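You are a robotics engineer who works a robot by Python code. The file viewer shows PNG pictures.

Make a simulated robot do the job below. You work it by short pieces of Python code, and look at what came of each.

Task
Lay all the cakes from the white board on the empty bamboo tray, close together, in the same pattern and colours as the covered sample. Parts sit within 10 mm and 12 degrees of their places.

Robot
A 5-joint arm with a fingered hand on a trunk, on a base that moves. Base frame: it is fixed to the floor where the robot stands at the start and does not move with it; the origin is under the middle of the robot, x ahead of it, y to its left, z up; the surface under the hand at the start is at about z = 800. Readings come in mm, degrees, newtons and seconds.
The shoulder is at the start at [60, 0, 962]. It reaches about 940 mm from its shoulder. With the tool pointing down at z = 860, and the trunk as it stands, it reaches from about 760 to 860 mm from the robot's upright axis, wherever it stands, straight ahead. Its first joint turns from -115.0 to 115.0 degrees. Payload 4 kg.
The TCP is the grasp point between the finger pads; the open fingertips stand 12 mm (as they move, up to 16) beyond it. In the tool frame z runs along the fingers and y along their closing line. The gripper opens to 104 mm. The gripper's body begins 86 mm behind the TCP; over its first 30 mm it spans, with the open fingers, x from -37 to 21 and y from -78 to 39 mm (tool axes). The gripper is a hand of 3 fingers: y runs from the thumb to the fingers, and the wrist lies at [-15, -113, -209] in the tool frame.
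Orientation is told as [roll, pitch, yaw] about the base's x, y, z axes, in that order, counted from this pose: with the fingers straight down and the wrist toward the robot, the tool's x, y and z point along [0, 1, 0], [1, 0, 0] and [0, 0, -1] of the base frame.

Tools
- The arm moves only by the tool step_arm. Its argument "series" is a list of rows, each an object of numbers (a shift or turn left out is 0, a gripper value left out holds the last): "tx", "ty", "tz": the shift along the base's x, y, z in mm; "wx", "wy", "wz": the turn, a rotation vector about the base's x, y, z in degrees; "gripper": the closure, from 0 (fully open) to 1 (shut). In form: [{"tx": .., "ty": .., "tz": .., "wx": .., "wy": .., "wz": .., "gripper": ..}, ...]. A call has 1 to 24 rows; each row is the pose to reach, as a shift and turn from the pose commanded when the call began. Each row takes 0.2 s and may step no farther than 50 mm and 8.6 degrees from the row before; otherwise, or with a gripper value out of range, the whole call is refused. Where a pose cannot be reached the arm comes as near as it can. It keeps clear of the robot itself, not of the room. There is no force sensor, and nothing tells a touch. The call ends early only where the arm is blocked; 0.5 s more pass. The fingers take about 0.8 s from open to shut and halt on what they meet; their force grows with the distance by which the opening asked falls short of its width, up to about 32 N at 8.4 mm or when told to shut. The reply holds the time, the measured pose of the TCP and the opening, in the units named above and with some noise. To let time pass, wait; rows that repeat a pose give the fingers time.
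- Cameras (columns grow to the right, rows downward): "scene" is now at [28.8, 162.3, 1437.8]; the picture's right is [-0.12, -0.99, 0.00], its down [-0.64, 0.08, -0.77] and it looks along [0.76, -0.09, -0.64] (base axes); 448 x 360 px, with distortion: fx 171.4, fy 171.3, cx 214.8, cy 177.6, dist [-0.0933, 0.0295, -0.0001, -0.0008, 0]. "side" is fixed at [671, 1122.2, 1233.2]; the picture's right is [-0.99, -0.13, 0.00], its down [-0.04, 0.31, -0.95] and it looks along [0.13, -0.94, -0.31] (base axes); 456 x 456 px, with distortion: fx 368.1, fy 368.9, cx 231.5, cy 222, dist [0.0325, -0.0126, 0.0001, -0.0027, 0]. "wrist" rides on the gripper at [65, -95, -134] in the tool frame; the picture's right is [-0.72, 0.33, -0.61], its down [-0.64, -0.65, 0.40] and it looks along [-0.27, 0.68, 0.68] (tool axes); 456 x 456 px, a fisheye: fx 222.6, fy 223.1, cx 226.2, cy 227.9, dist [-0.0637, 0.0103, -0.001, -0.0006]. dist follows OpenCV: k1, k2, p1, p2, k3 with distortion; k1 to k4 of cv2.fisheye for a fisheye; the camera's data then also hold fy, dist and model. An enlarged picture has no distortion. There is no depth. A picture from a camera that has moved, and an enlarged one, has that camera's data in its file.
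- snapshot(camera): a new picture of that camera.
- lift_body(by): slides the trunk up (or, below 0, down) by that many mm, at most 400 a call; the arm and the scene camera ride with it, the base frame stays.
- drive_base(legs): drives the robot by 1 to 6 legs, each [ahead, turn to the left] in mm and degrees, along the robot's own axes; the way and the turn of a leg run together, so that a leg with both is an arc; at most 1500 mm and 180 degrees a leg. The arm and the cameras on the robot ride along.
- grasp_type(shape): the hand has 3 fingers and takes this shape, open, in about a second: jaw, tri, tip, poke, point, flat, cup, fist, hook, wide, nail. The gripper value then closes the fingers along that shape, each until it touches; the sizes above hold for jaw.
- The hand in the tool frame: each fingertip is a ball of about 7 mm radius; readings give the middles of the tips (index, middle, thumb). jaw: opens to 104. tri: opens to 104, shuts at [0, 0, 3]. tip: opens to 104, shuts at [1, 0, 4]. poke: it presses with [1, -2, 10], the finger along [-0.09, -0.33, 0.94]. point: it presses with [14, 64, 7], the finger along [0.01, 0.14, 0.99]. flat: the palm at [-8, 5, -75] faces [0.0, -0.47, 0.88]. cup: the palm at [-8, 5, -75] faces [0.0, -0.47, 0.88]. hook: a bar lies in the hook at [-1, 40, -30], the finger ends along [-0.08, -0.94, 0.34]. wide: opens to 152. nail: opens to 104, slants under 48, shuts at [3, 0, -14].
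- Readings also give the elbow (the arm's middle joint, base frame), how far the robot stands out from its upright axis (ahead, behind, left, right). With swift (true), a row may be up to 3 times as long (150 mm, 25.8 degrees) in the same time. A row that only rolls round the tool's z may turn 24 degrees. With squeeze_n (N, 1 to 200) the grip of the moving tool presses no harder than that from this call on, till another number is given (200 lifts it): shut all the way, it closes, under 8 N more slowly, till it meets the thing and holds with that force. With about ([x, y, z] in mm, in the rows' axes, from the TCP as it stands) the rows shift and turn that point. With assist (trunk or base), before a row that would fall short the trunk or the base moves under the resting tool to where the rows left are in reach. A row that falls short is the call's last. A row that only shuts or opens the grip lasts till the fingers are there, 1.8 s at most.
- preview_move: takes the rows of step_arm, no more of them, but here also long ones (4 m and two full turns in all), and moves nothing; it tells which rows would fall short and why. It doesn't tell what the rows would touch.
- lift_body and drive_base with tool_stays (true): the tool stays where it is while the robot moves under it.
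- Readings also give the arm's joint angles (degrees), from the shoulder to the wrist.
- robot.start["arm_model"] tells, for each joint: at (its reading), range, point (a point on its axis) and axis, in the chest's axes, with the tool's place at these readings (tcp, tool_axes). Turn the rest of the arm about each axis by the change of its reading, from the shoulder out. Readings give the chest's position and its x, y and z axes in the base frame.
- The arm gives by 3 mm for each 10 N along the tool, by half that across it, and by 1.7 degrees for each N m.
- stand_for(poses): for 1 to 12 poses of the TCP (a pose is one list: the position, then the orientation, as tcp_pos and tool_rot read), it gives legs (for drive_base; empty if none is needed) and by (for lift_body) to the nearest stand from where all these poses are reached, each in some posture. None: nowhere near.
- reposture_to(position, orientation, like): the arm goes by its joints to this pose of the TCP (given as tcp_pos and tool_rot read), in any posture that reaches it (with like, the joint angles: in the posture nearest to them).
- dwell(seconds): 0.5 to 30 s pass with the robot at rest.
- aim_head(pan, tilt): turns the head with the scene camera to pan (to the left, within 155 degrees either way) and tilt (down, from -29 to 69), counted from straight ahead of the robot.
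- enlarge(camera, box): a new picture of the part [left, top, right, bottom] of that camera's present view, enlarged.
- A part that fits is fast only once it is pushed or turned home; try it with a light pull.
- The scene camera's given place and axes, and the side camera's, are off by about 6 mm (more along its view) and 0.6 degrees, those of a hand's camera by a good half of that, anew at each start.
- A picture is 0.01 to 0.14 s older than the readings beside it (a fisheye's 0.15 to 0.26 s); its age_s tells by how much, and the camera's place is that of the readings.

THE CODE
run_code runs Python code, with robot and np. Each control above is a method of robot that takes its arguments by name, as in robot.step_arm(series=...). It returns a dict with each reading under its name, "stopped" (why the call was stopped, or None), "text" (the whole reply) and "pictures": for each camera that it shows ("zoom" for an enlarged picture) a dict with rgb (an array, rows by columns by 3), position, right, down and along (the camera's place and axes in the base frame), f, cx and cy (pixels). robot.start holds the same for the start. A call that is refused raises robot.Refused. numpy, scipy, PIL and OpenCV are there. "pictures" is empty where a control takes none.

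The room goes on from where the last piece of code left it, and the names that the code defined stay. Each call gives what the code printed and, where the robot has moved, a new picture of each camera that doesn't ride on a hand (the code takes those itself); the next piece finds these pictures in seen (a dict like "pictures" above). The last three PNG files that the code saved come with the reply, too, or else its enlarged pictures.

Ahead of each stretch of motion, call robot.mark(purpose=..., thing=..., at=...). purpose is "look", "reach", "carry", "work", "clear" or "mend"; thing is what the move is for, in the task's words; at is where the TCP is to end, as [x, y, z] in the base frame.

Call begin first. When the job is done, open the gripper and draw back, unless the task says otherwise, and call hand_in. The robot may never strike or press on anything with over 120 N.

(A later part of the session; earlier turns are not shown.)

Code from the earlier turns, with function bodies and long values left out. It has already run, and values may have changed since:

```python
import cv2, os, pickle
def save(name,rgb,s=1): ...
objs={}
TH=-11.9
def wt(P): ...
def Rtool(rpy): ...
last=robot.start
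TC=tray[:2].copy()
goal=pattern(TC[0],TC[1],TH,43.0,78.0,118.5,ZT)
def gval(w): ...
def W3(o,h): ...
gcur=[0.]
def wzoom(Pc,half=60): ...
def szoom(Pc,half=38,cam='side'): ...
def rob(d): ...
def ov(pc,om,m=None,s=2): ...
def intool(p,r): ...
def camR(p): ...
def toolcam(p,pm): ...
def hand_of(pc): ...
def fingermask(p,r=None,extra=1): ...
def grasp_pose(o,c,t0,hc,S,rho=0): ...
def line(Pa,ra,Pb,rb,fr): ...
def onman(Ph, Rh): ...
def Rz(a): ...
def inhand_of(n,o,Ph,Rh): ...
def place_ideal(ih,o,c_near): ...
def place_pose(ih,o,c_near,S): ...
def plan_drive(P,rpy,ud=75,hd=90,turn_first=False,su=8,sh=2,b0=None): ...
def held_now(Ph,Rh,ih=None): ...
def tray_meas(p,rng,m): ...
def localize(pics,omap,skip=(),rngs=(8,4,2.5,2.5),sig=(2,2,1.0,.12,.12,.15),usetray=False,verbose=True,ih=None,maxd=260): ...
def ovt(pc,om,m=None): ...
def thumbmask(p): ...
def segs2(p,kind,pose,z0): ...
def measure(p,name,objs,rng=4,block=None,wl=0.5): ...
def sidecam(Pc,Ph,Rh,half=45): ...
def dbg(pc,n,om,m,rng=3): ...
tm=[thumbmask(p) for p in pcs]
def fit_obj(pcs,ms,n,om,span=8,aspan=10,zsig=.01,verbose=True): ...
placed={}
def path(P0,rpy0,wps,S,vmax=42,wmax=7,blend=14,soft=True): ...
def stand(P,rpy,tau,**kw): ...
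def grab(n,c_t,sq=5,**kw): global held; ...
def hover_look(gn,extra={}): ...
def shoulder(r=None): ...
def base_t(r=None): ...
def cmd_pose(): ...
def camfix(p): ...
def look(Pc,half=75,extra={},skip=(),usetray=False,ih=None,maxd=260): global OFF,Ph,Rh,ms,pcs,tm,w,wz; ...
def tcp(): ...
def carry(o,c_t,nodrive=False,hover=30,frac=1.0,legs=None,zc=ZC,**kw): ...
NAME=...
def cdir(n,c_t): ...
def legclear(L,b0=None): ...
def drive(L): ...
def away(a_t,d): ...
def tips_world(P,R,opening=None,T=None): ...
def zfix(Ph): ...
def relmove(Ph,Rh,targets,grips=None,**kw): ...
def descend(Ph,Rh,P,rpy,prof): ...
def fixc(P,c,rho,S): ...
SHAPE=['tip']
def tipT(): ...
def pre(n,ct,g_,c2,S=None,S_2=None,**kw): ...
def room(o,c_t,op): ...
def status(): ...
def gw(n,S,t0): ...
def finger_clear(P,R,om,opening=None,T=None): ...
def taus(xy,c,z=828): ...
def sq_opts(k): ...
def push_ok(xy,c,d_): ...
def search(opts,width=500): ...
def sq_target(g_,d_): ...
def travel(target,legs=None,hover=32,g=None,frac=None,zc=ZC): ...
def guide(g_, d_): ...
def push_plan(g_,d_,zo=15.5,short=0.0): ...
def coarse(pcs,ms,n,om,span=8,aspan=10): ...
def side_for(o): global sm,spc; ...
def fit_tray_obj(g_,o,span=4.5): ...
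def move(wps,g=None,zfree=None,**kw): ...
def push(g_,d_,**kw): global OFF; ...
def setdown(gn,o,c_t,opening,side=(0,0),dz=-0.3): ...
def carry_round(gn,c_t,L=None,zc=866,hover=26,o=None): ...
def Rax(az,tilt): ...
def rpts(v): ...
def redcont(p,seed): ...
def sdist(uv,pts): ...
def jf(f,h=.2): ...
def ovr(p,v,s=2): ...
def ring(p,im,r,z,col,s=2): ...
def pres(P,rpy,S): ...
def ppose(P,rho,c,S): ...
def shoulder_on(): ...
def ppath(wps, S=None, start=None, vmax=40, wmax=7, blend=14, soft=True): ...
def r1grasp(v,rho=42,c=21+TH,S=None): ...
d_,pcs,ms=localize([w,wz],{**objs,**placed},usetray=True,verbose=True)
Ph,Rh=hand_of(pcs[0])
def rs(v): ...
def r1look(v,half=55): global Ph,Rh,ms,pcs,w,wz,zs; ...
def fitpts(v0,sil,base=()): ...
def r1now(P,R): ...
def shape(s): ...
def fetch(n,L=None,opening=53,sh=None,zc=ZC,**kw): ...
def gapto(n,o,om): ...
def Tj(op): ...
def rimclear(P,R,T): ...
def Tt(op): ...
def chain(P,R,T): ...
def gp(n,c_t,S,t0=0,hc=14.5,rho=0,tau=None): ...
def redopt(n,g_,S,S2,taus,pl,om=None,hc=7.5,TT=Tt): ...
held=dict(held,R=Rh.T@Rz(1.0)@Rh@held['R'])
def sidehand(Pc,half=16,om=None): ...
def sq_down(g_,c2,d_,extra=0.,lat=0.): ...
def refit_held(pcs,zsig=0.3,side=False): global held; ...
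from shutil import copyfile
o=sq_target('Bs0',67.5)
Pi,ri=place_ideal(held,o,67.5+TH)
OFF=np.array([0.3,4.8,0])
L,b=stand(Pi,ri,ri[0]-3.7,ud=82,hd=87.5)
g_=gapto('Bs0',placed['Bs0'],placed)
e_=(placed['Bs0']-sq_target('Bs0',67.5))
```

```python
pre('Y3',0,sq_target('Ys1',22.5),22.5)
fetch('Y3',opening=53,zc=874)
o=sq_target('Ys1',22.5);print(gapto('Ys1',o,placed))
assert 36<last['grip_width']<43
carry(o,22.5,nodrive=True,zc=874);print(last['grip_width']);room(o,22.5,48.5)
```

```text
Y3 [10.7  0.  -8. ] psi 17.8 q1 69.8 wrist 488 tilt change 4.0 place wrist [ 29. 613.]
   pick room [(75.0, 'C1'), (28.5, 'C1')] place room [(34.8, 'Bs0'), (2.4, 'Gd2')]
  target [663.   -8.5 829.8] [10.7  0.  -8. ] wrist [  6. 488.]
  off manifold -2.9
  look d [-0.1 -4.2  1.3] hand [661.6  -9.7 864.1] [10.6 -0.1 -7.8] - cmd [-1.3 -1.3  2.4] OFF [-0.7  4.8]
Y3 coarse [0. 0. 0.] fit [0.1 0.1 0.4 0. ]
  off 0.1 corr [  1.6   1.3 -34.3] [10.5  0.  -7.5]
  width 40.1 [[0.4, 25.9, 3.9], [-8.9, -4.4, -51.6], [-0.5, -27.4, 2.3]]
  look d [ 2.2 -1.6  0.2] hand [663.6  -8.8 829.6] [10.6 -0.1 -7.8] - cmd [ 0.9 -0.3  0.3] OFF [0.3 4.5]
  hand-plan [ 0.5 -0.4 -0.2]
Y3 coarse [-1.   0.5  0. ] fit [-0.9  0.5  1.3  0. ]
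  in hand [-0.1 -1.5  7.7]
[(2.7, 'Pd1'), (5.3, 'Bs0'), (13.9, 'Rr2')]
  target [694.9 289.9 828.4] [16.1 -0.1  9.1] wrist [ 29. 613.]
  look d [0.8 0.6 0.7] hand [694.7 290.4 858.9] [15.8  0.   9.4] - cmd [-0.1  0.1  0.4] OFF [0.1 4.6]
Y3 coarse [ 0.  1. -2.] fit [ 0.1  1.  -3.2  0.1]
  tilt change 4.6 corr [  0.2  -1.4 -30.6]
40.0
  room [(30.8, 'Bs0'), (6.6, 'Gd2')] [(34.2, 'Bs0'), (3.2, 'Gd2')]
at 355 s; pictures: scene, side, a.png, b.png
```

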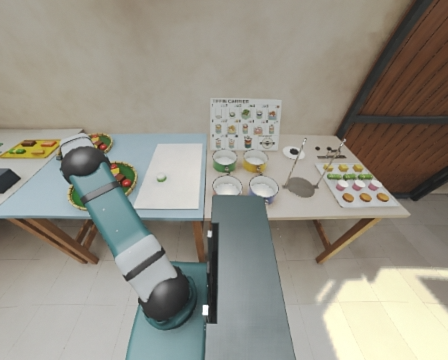

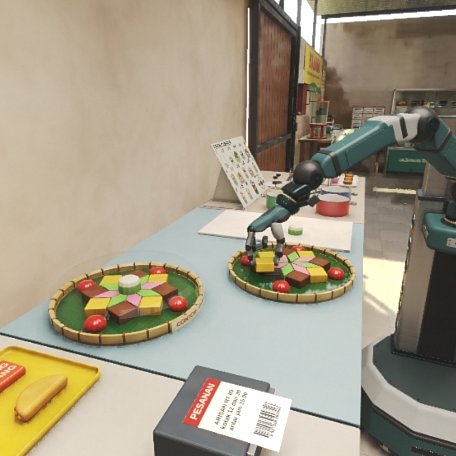

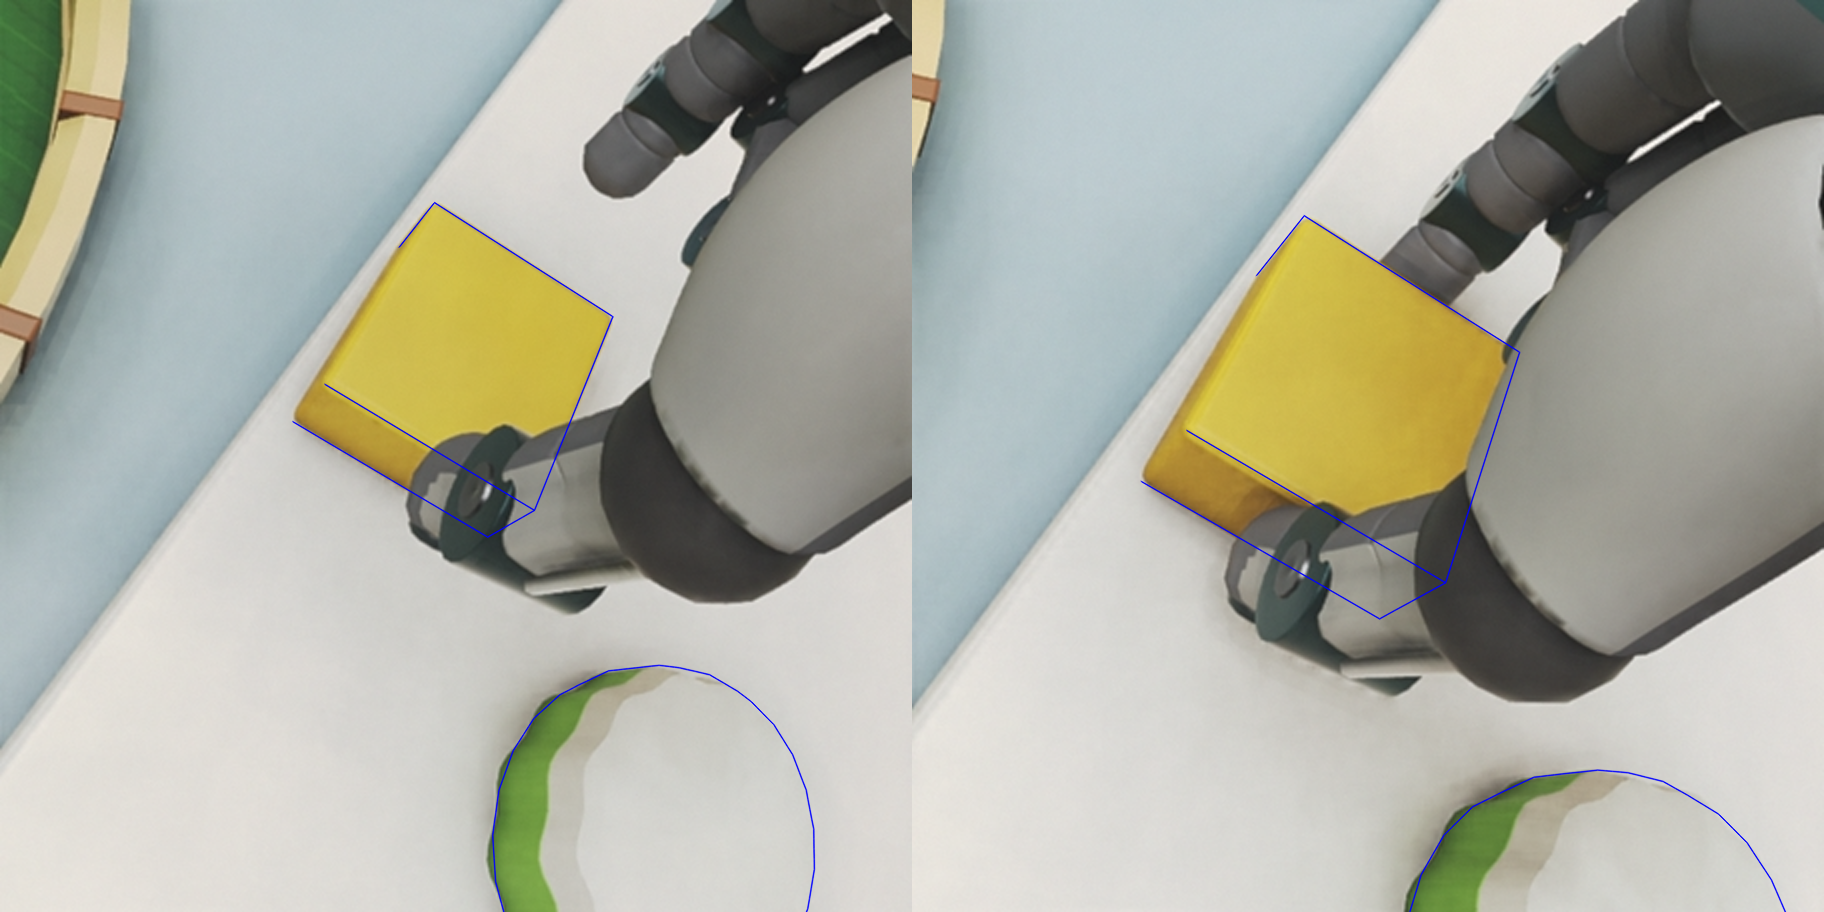

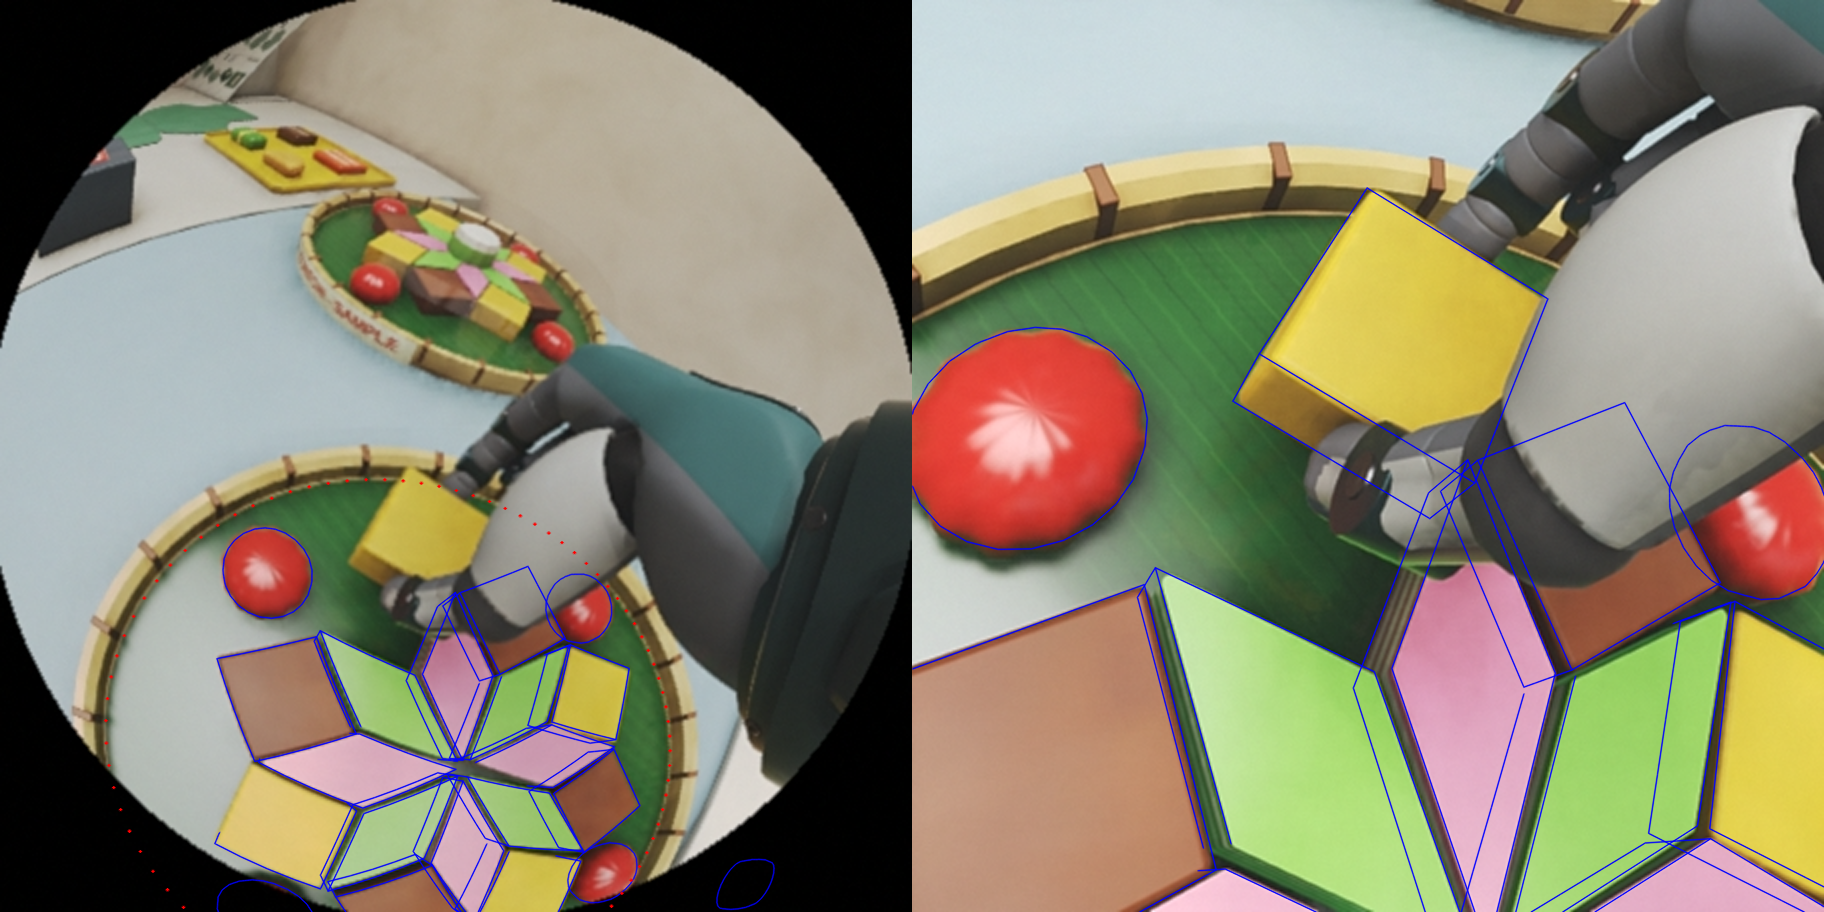

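```python
sq_down('Ys1',22.5,22.5,extra=0.5,lat=0.3);g_=gapto('Ys1',placed['Ys1'],placed);print(g_,gapto('Ys1',goal['Ys1'],placed))
copyfile('c.png','b.png')
e_=(placed['Ys1']-sq_target('Ys1',22.5));print(e_.round(1))
if np.hypot(*e_[:2])<4 and abs(e_[2])<4 and last['grip_width']>45: push('Ys1',22.5,short=1.2);status()
```

```text
look d [ 0.4 -0.5 -1.2] hand [695.5 289.3 828.4] [15.3 -0.3 10. ] - cmd [ 0.1 -0.1  0.3] OFF [0.2 4.5]
  hand-plan [ 0.2 -0.1  0.1] width 47.3
Ys1 coarse [-0.5 -1.  -1. ] fit [-0.3 -2.  -0.4 -0. ]
[(1.3, 'Pd1'), (3.8, 'Bs0'), (15.2, 'Rr2')] [(2.5, 'Pd1'), (2.9, 'Gd2'), (5.3, 'Bs0')]
[ 0.2 -1.6 -0.4 -0. ]
  rock 15.5 gap 5.9 push [-27.4  -3.5   0. ] least room (18.7, 'Pd1') (2.6, 'Gd2') wrist [ 29. 684.]
  look d [-0.2 -1.1 -1.1] hand [669.9 287.3 836.9] [ 9.7 15.6  9.9] - cmd [-0.4  0.9 -1.2] OFF [-0.2  5.3]
  hand-plan [-0.1  0.1 -1.1]
Ys1 coarse [-1.  0.  2.] fit [-1.   0.9  2.1  0. ]
  along, across -0.8 1.1
{'Gd4': [-0.0, 0.2, -0.1], 'Gd0': [-0.0, -0.4, -2.2], 'Pd3': [0.0, -0.7, 0.6], 'Pd5': [-1.3, -0.3, 0.9], 'Pd7': [0.4, -0.0, -3.2], 'Pd1': [-0.7, 0.1, -0.4], 'Gd6': [-0.4, 1.2, 2.2], 'Gd2': [-0.3, 0.4, 1.3], 'Ys7': [-0.1, -0.8, 0.2], 'Rr6': [-0.9, 0.7, -0.0], 'Bs4': [-0.1, -2.3, -1.9], 'Ys3': [0.4, 0.2, 0.0], 'Rr4': [1.2, 0.8, 0.0], 'Bs6': [-1.5, 0.7, -0.3], 'Rr0': [-2.8, 0.2, -0.0], 'Bs2': [-2.0, -2.3, 0.4], 'Ys5': [-1.4, -0.1, -2.5], 'Rr2': [-0.2, -1.2, -0.0], 'Bs0': [-0.6, -1.1, 1.7], 'Ys1': [-1.0, 0.9, 2.1]}
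at 359 s; pictures: scene, side, b.png, c.png
```

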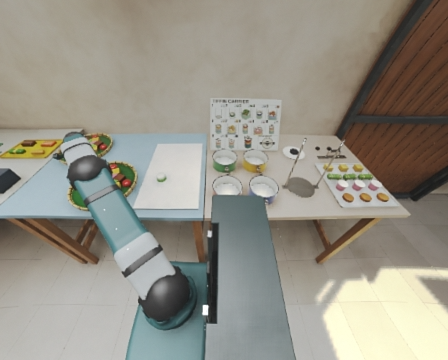

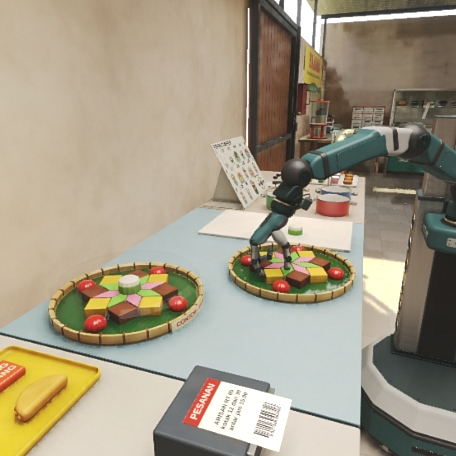

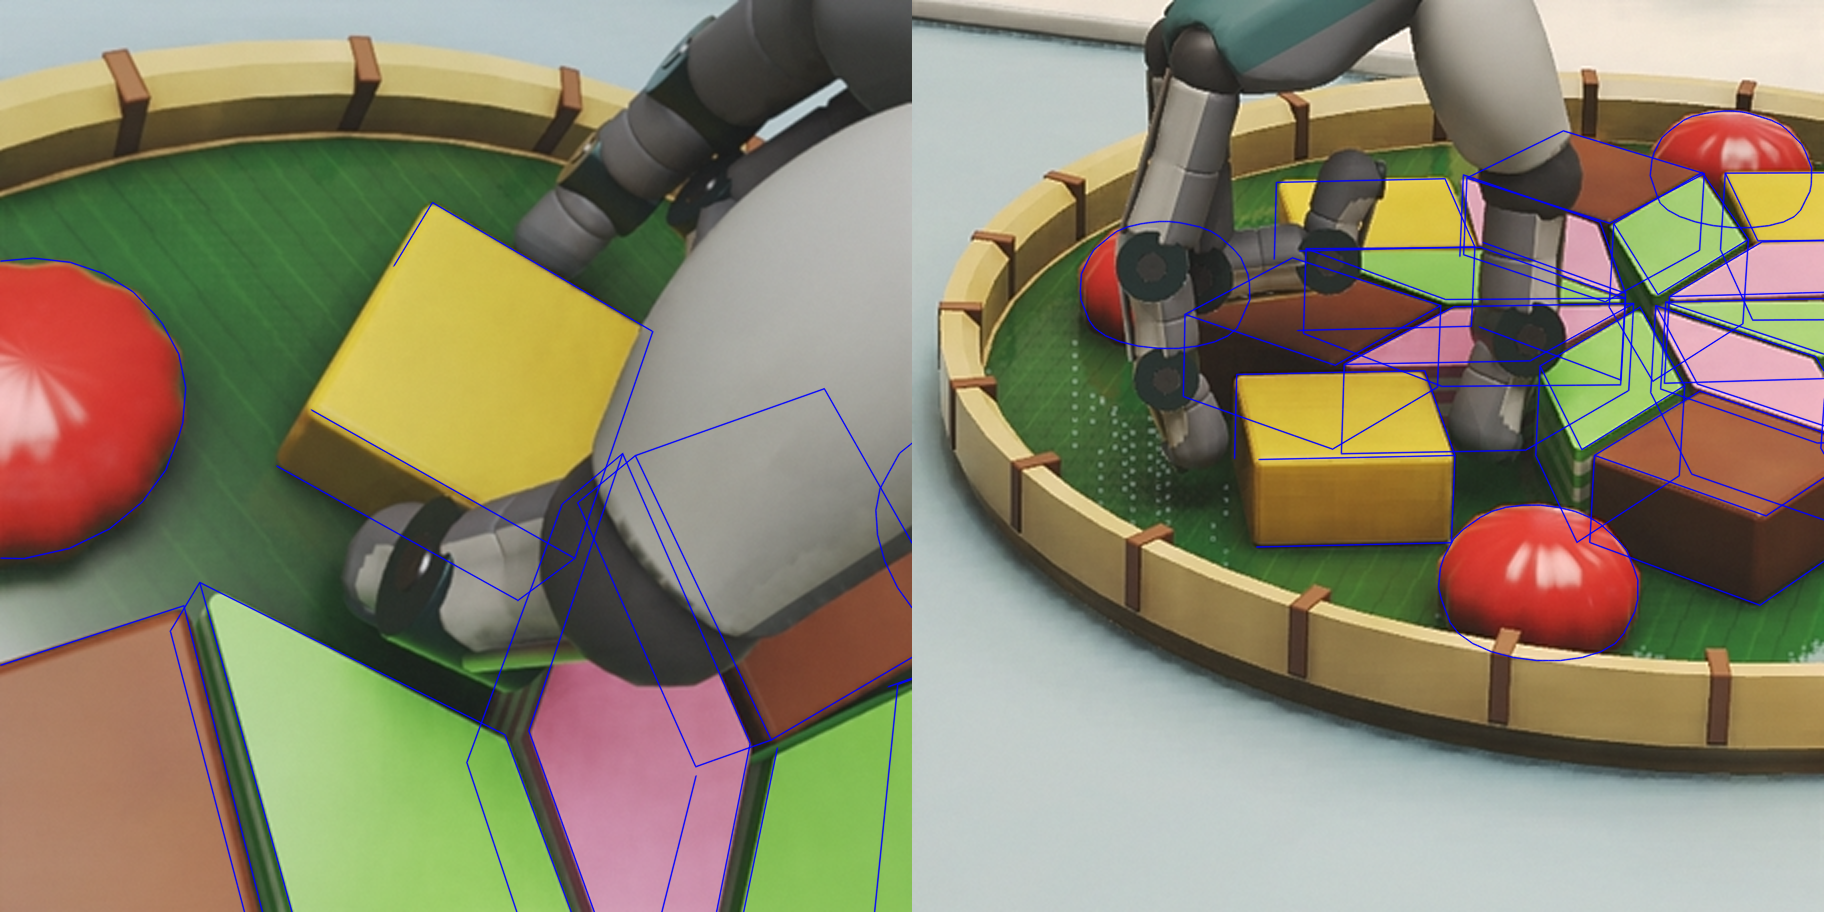

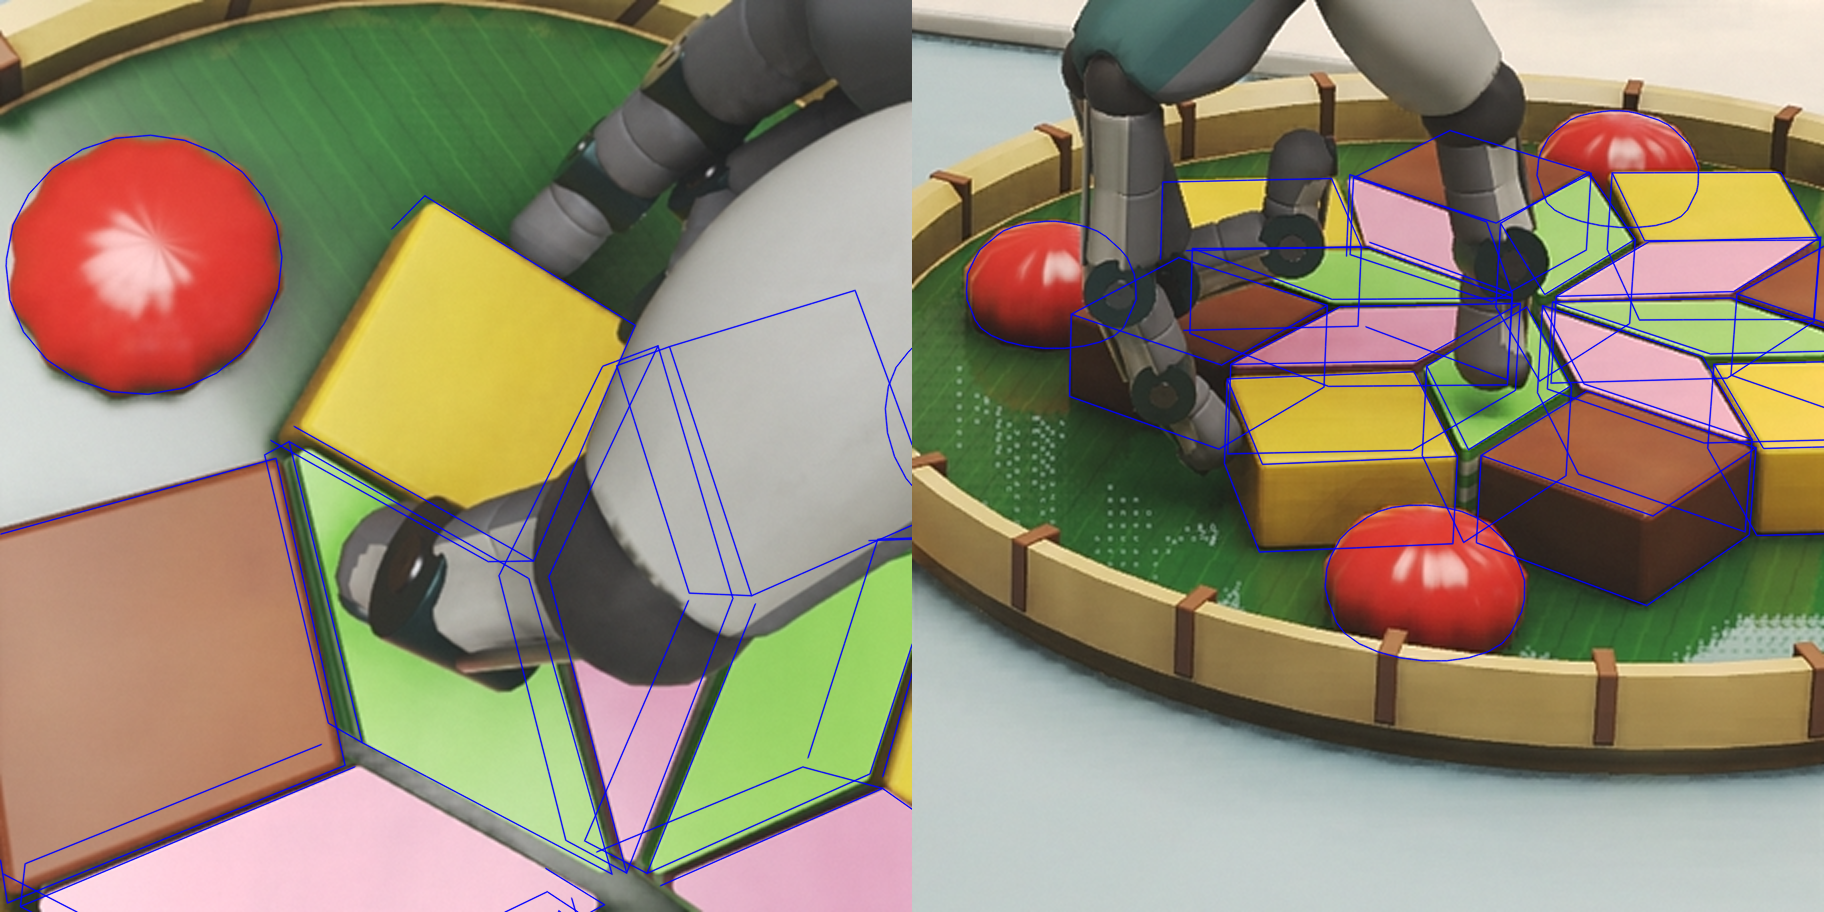

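```python
kw=dict(tau=0,hc=10.5);SHAPE[0]='jaw';P,rpy=gp('C1',0,shoulder(),**kw);tgt=(P,rpy);SHAPE[0]='tip'
robot.mark(purpose='reach',thing=NAME['C']+' on the white board',at=(P-OFF).round().tolist())
travel(lambda S:tgt,None,hover=34,g=gval(75),zc=874)
shape('jaw')
n='C1';look(W3(objs[n],15),skip=[],usetray=True,maxd=330);objs[n]=fit_obj(pcs,ms,n,objs,span=4,aspan=6);im=ov(pcs[1],objs)
S2,e=onman(Ph,Rh);P,rpy=gp(n,0,S2,**kw);P=P+Rtool(rpy)@[0,1.2,0];print('  off',round(e,1),'corr',(P-Ph).round(1),np.round(rpy,1));assert np.hypot(*(P-Ph)[:2])<8
ps=descend(Ph,Rh,P,rpy,((0.8,0.15),(1,0.5),(1,0.85),(1,1)))
relmove(Ph,Rh,ps+[ps[-1]],[gval(60)]*4+[1.0],squeeze_n=5);gcur[0]=1.0;print('  width',last['grip_width'],last['fingertips'])
look(W3(objs[n],15),skip=[n],usetray=True,maxd=330);print('  hand-plan',(Ph-P).round(1))
o=fit_obj(pcs,tm,n,objs,span=5);held=inhand_of(n,o,Ph,Rh);print('  in hand',held['p'].round(1))
save('a.png',np.hstack([im,ov(pcs[1],{n:o})]));objs.pop(n)
save('b.png',sidehand(Ph,om={n:o}),1)
```

```text
target [602.  -61.8 825.8] [0.  0.  2.1] wrist [  2. 434.]
  off manifold -3.4
  look d [ 1.8 -1.3 -0.1] hand [602.2 -60.9 859.4] [ 0.1 -0.   2.1] - cmd [-1.1  0.4 -0.1] OFF [-1.1  5.3]
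C1 coarse [0. 0. 0.] fit [-0.8  0.2 -0.   0. ]
  off -0.9 corr [  0.1  -0.6 -33.6] [0.  0.  2.2]
  width 42.0 [[6.1, 27.1, 4.5], [-11.7, 26.7, 3.2], [0.0, -29.5, 2.9]]
  look d [ 2.3 -1.7  0.5] hand [601.7 -62.  825.4] [0.2 0.1 1.9] - cmd [ 0.6 -0.6 -0.8] OFF [-0.5  4.7]
  hand-plan [-0.7 -0.5 -0.4]
C1 coarse [0. 0. 0.] fit [-1.7 -0.5 -0.  -0. ]
  in hand [-2. -2.  0.]
  ball heights [820.9 822.2 822.6]
at 365 s; pictures: scene, side, a.png, b.png
```

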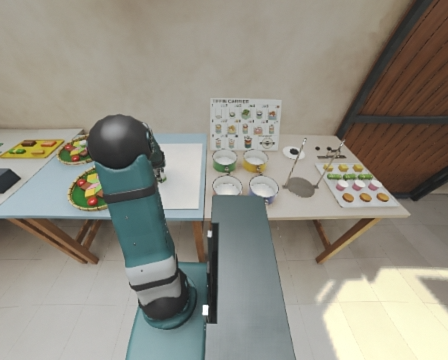

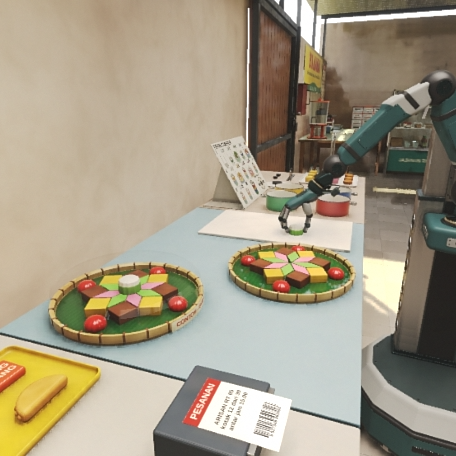

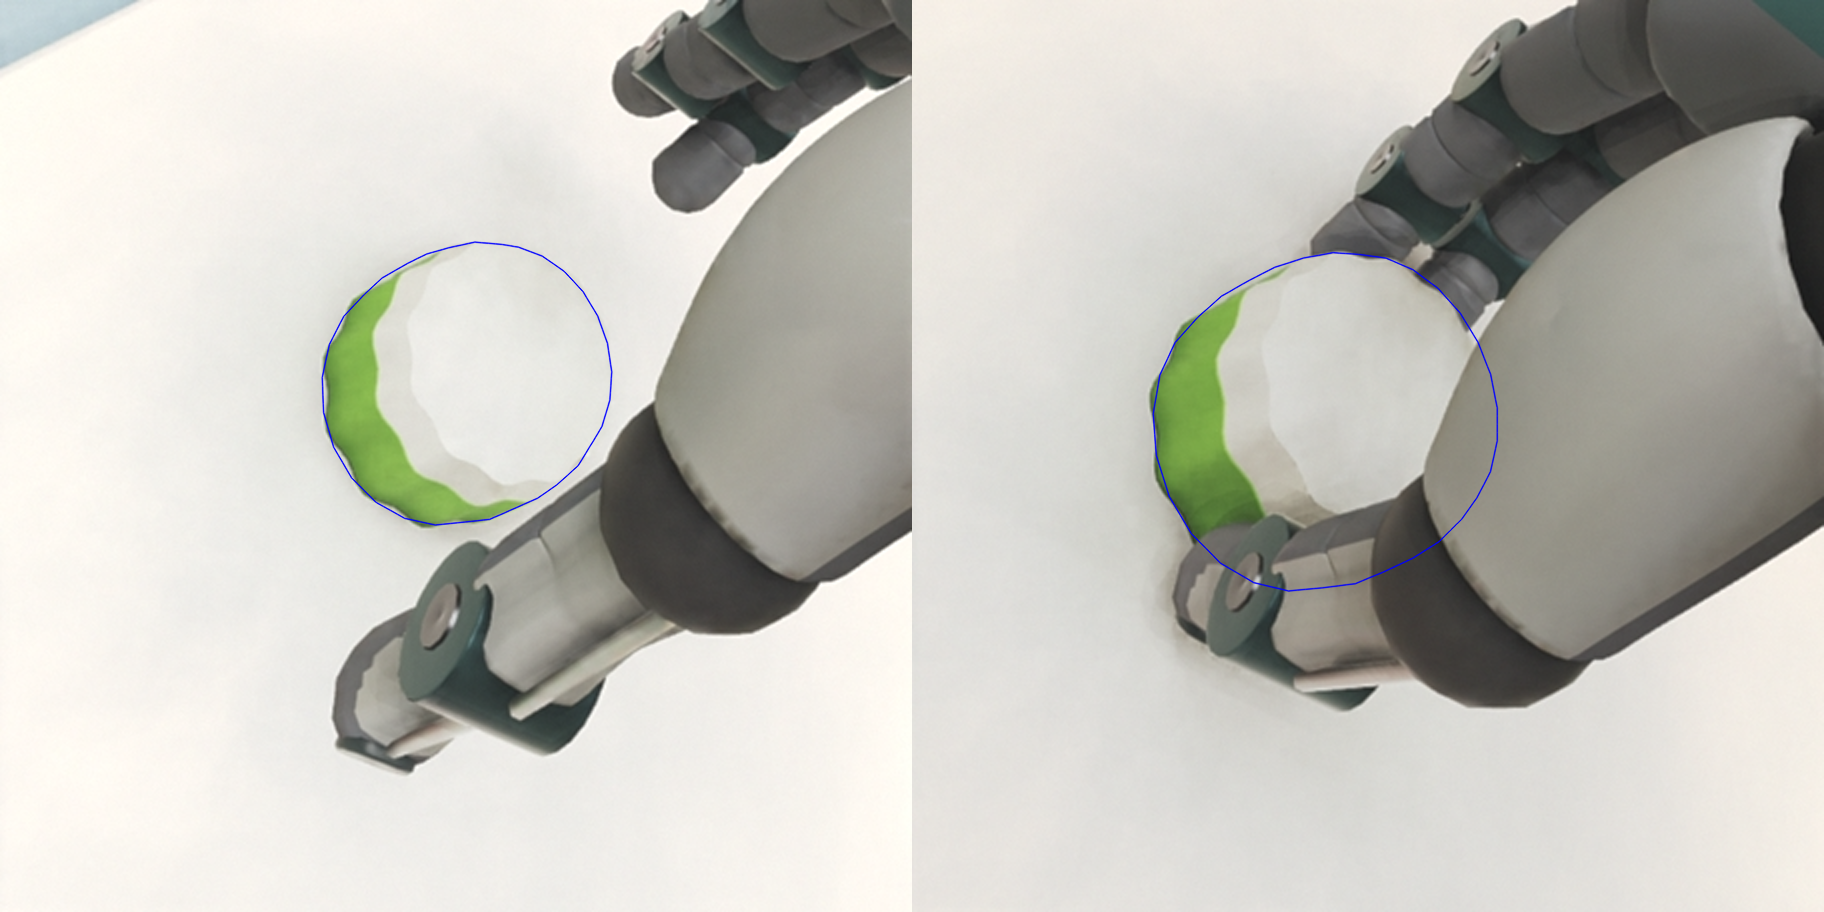

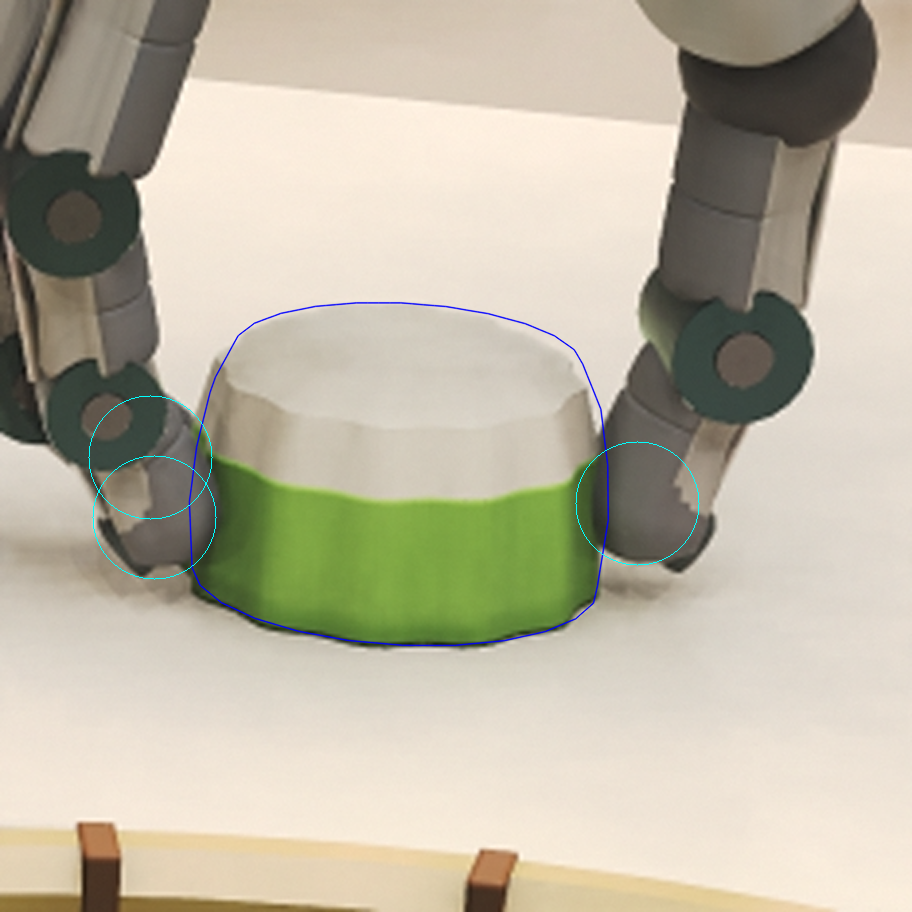

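```python
print(goal['Cc'],np.mean([placed[k][:2] for k in placed if k[0] in 'PG'],0),TC)
carry_round('Cc',42,zc=872,hover=20)
```

```text
[626.40004796 223.10295104   0.         832.62037837] [626.09592342 223.17530592] [626.40004796 223.10295104]
  width 42.0 -> 41.4 [[6.1, 27.1, 4.5], [-11.4, 27.5, 4.8], [0.0, -29.5, 2.9]]
  target [627.2 225.8 846.4] [ 0.2  0.1 28.2] wrist [ 28. 546.]
  width 41.4 [[6.1, 27.1, 4.5], [-11.4, 27.5, 4.8], [0.0, -29.5, 2.9]]
  look d [ 1.3 -1.  -1.3] hand [627.2 226.2 865.2] [ 0.1  0.1 28.2] - cmd [-0.1  0.5 -1.3] OFF [-0.6  5.2]
C1 coarse [0. 0. 0.] fit [ 0.8  0.4 -0.  -0. ]
  tilt change 0.0 corr [ -0.7  -0.8 -18.7] [-1.9 -1.1  0.1]
at 369 s; pictures: scene, side, b.png
```

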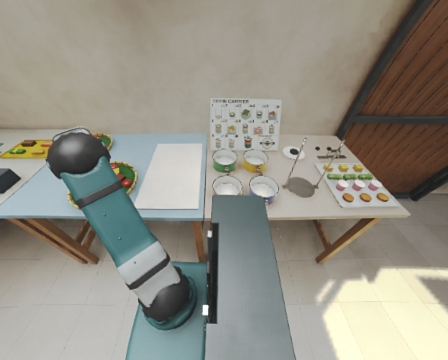

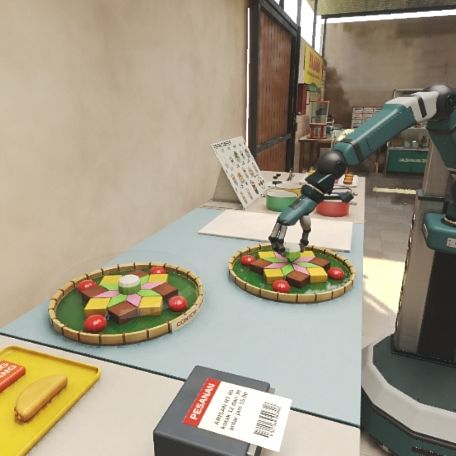

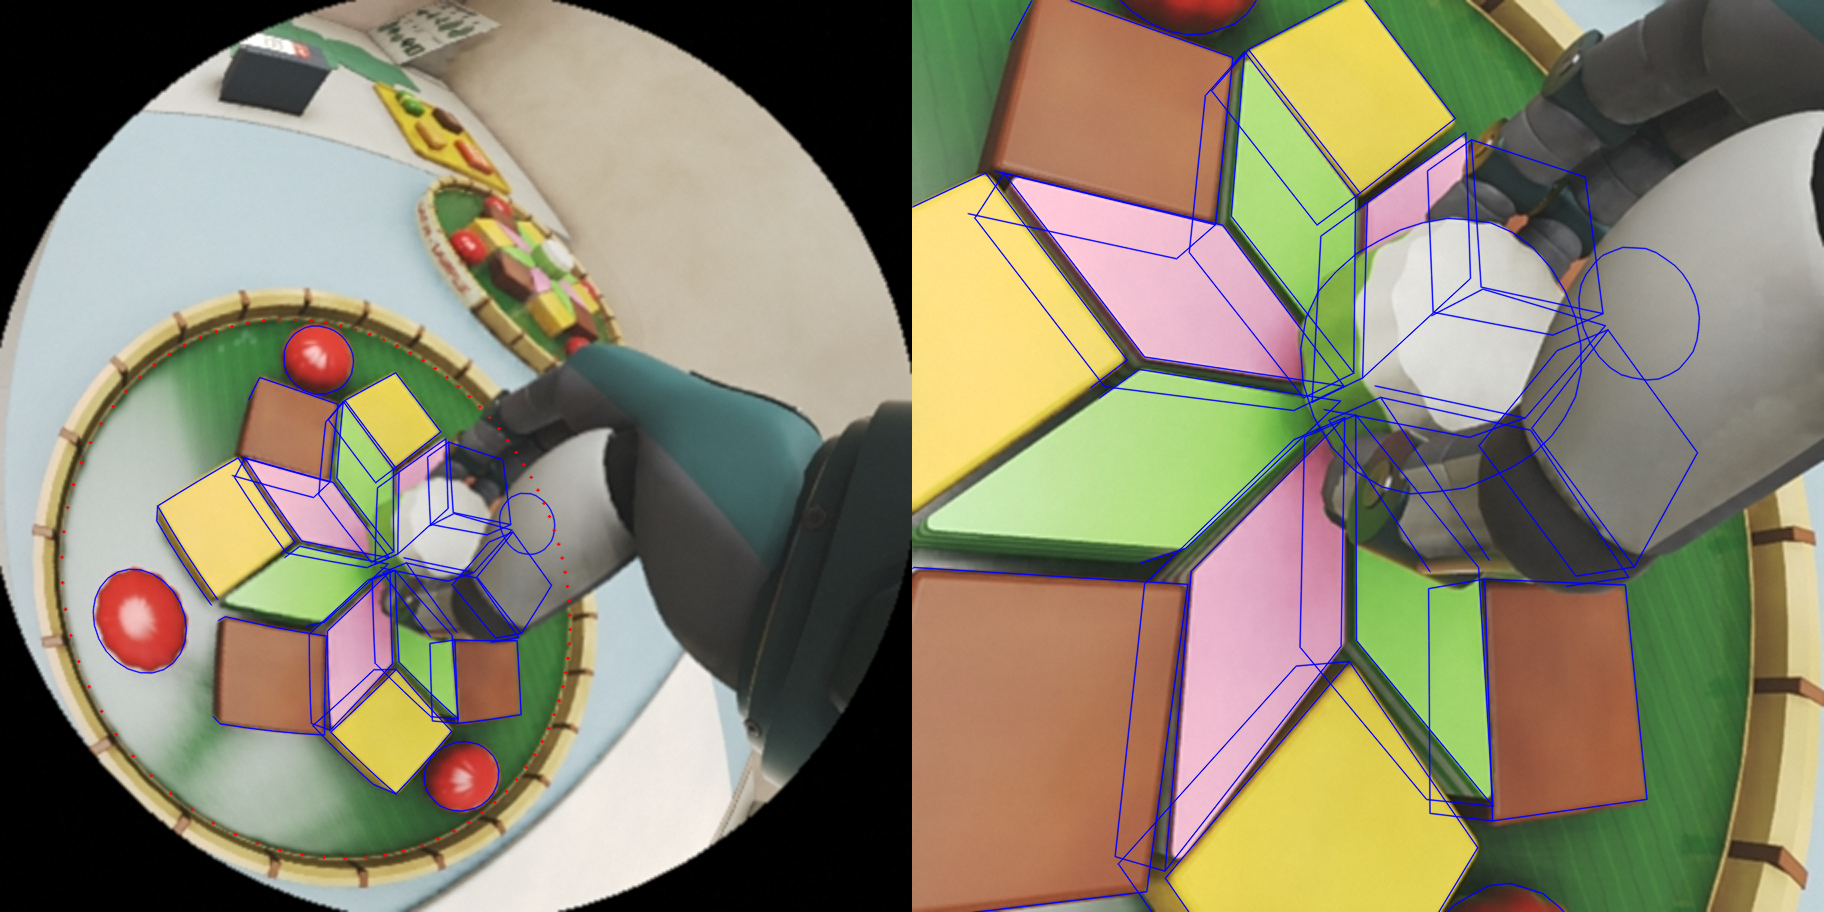

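```python
setdown('Cc',goal['Cc'],42,56,dz=0.7);status()
```

```text
look d [ 3.4 -1.3 -1.3] hand [627.  225.8 846.2] [ 0.   0.  28.1] - cmd [ 0.5  0.3 -0.8] OFF [-0.1  5.5]
  hand-plan [ 0.6  0.4 -1. ] width 54.1
Cc coarse [0. 0. 0.] fit [-1.3  0.5 -0.  -0. ]
{'Gd4': [-0.0, 0.2, -0.1], 'Gd0': [-0.0, -0.4, -2.2], 'Pd3': [0.0, -0.7, 0.6], 'Pd5': [-1.3, -0.3, 0.9], 'Pd7': [0.4, -0.0, -3.2], 'Pd1': [-0.7, 0.1, -0.4], 'Gd6': [-0.4, 1.2, 2.2], 'Gd2': [-0.3, 0.4, 1.3], 'Ys7': [-0.1, -0.8, 0.2], 'Rr6': [-0.9, 0.7, -0.0], 'Bs4': [-0.1, -2.3, -1.9], 'Ys3': [0.4, 0.2, 0.0], 'Rr4': [1.2, 0.8, 0.0], 'Bs6': [-1.5, 0.7, -0.3], 'Rr0': [-2.8, 0.2, -0.0], 'Bs2': [-2.0, -2.3, 0.4], 'Ys5': [-1.4, -0.1, -2.5], 'Rr2': [-0.2, -1.2, -0.0], 'Bs0': [-0.6, -1.1, 1.7], 'Ys1': [-1.0, 0.9, 2.1], 'Cc': [-1.3, 0.5, -0.0]}
at 371 s; pictures: scene, side, c.png
```

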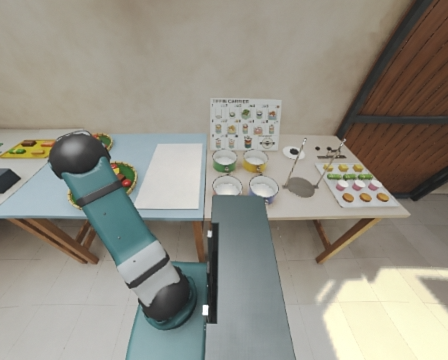

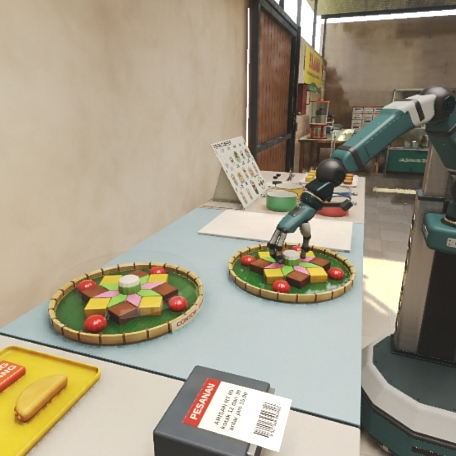

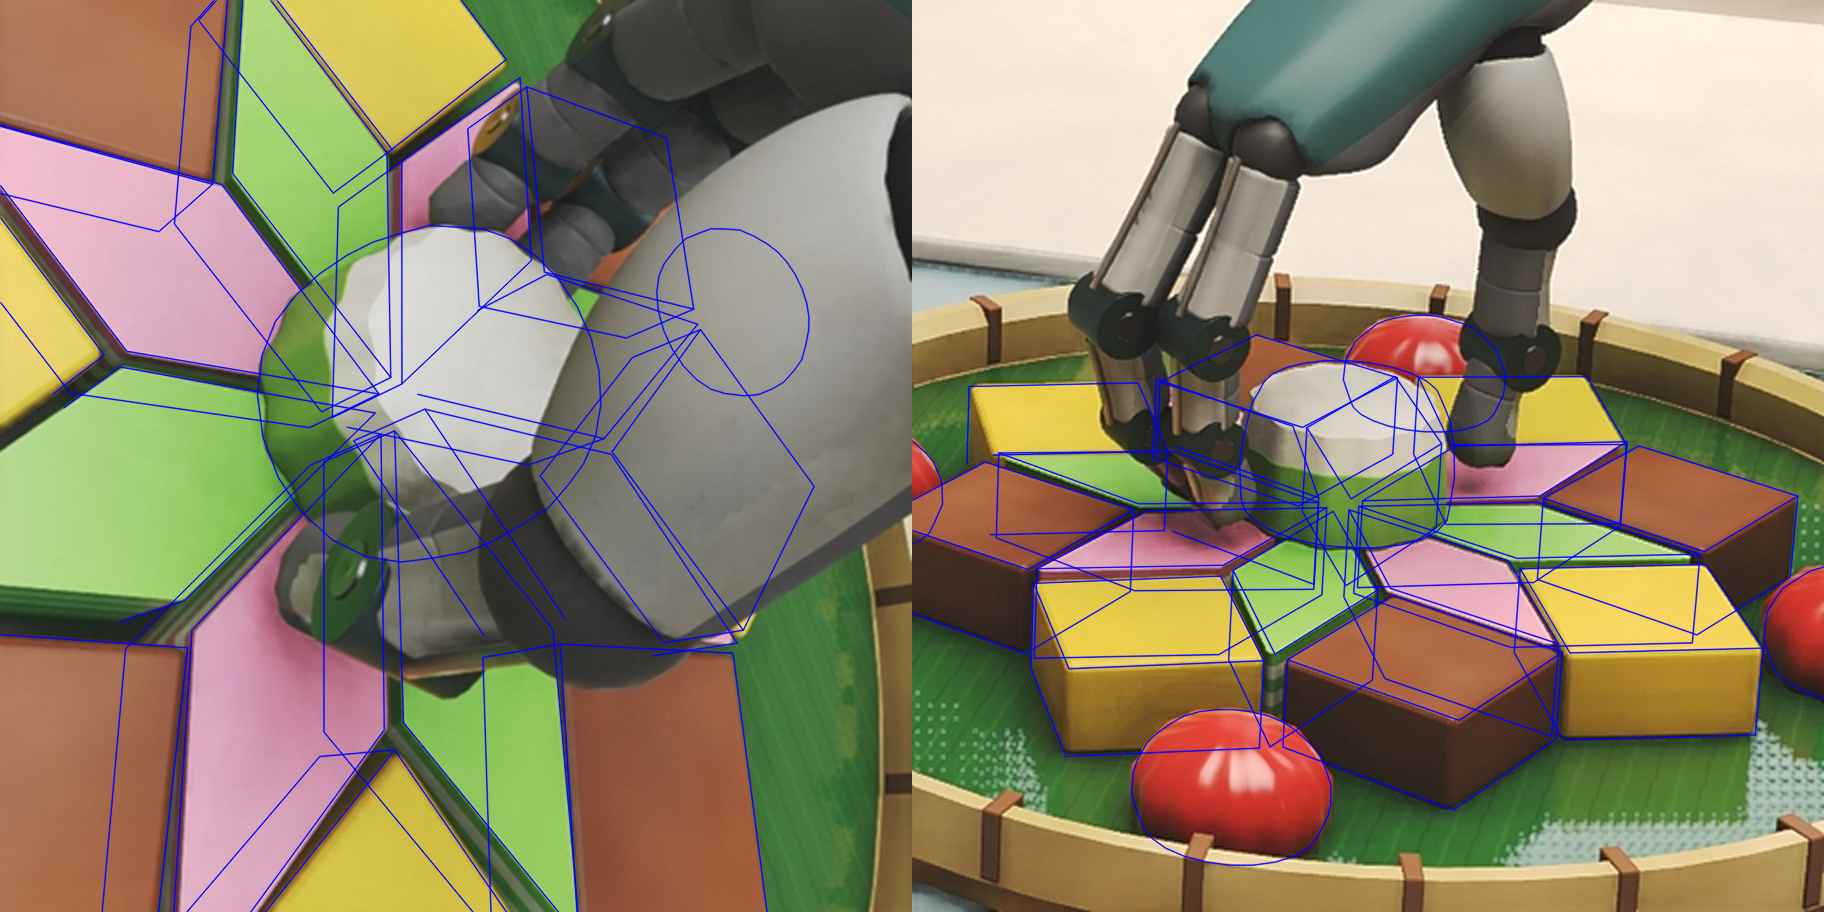

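```python
Pc,Rc=cmd_pose();Pe=np.r_[wt([520,40])[0],975]
robot.mark(purpose='clear',thing='finished tray of cakes',at=(Pe-OFF).round().tolist())
move([(np.r_[Pc[:2],905],0,0),(Pe,0,0)],g=0.0,zfree=870)
print(last['tcp_pos'],last['grip_width'])
Pt=np.r_[TC,822];Ps=np.r_[wt([879,614])[0],822]
za=szoom(Pt,70,cam='side');zb=szoom(Ps,85,cam='side');save('a.png',np.hstack([zb['rgb'],za['rgb']]),2)
zc1=szoom(Pt,42,cam='scene');zc2=szoom(Ps,34,cam='scene');save('b.png',np.hstack([cv2.resize(zc2['rgb'],(448,360)),cv2.resize(zc1['rgb'],(448,360))]),2)
w,wz=wzoom(Pt-OFF,85);save('c.png',np.hstack([w['rgb'],cv2.resize(wz['rgb'],(456,456))]),2)
```

```text
[517.8, -73.4, 974.5] 96.8
at 382 s; pictures: scene, side, a.png, b.png, c.png
```

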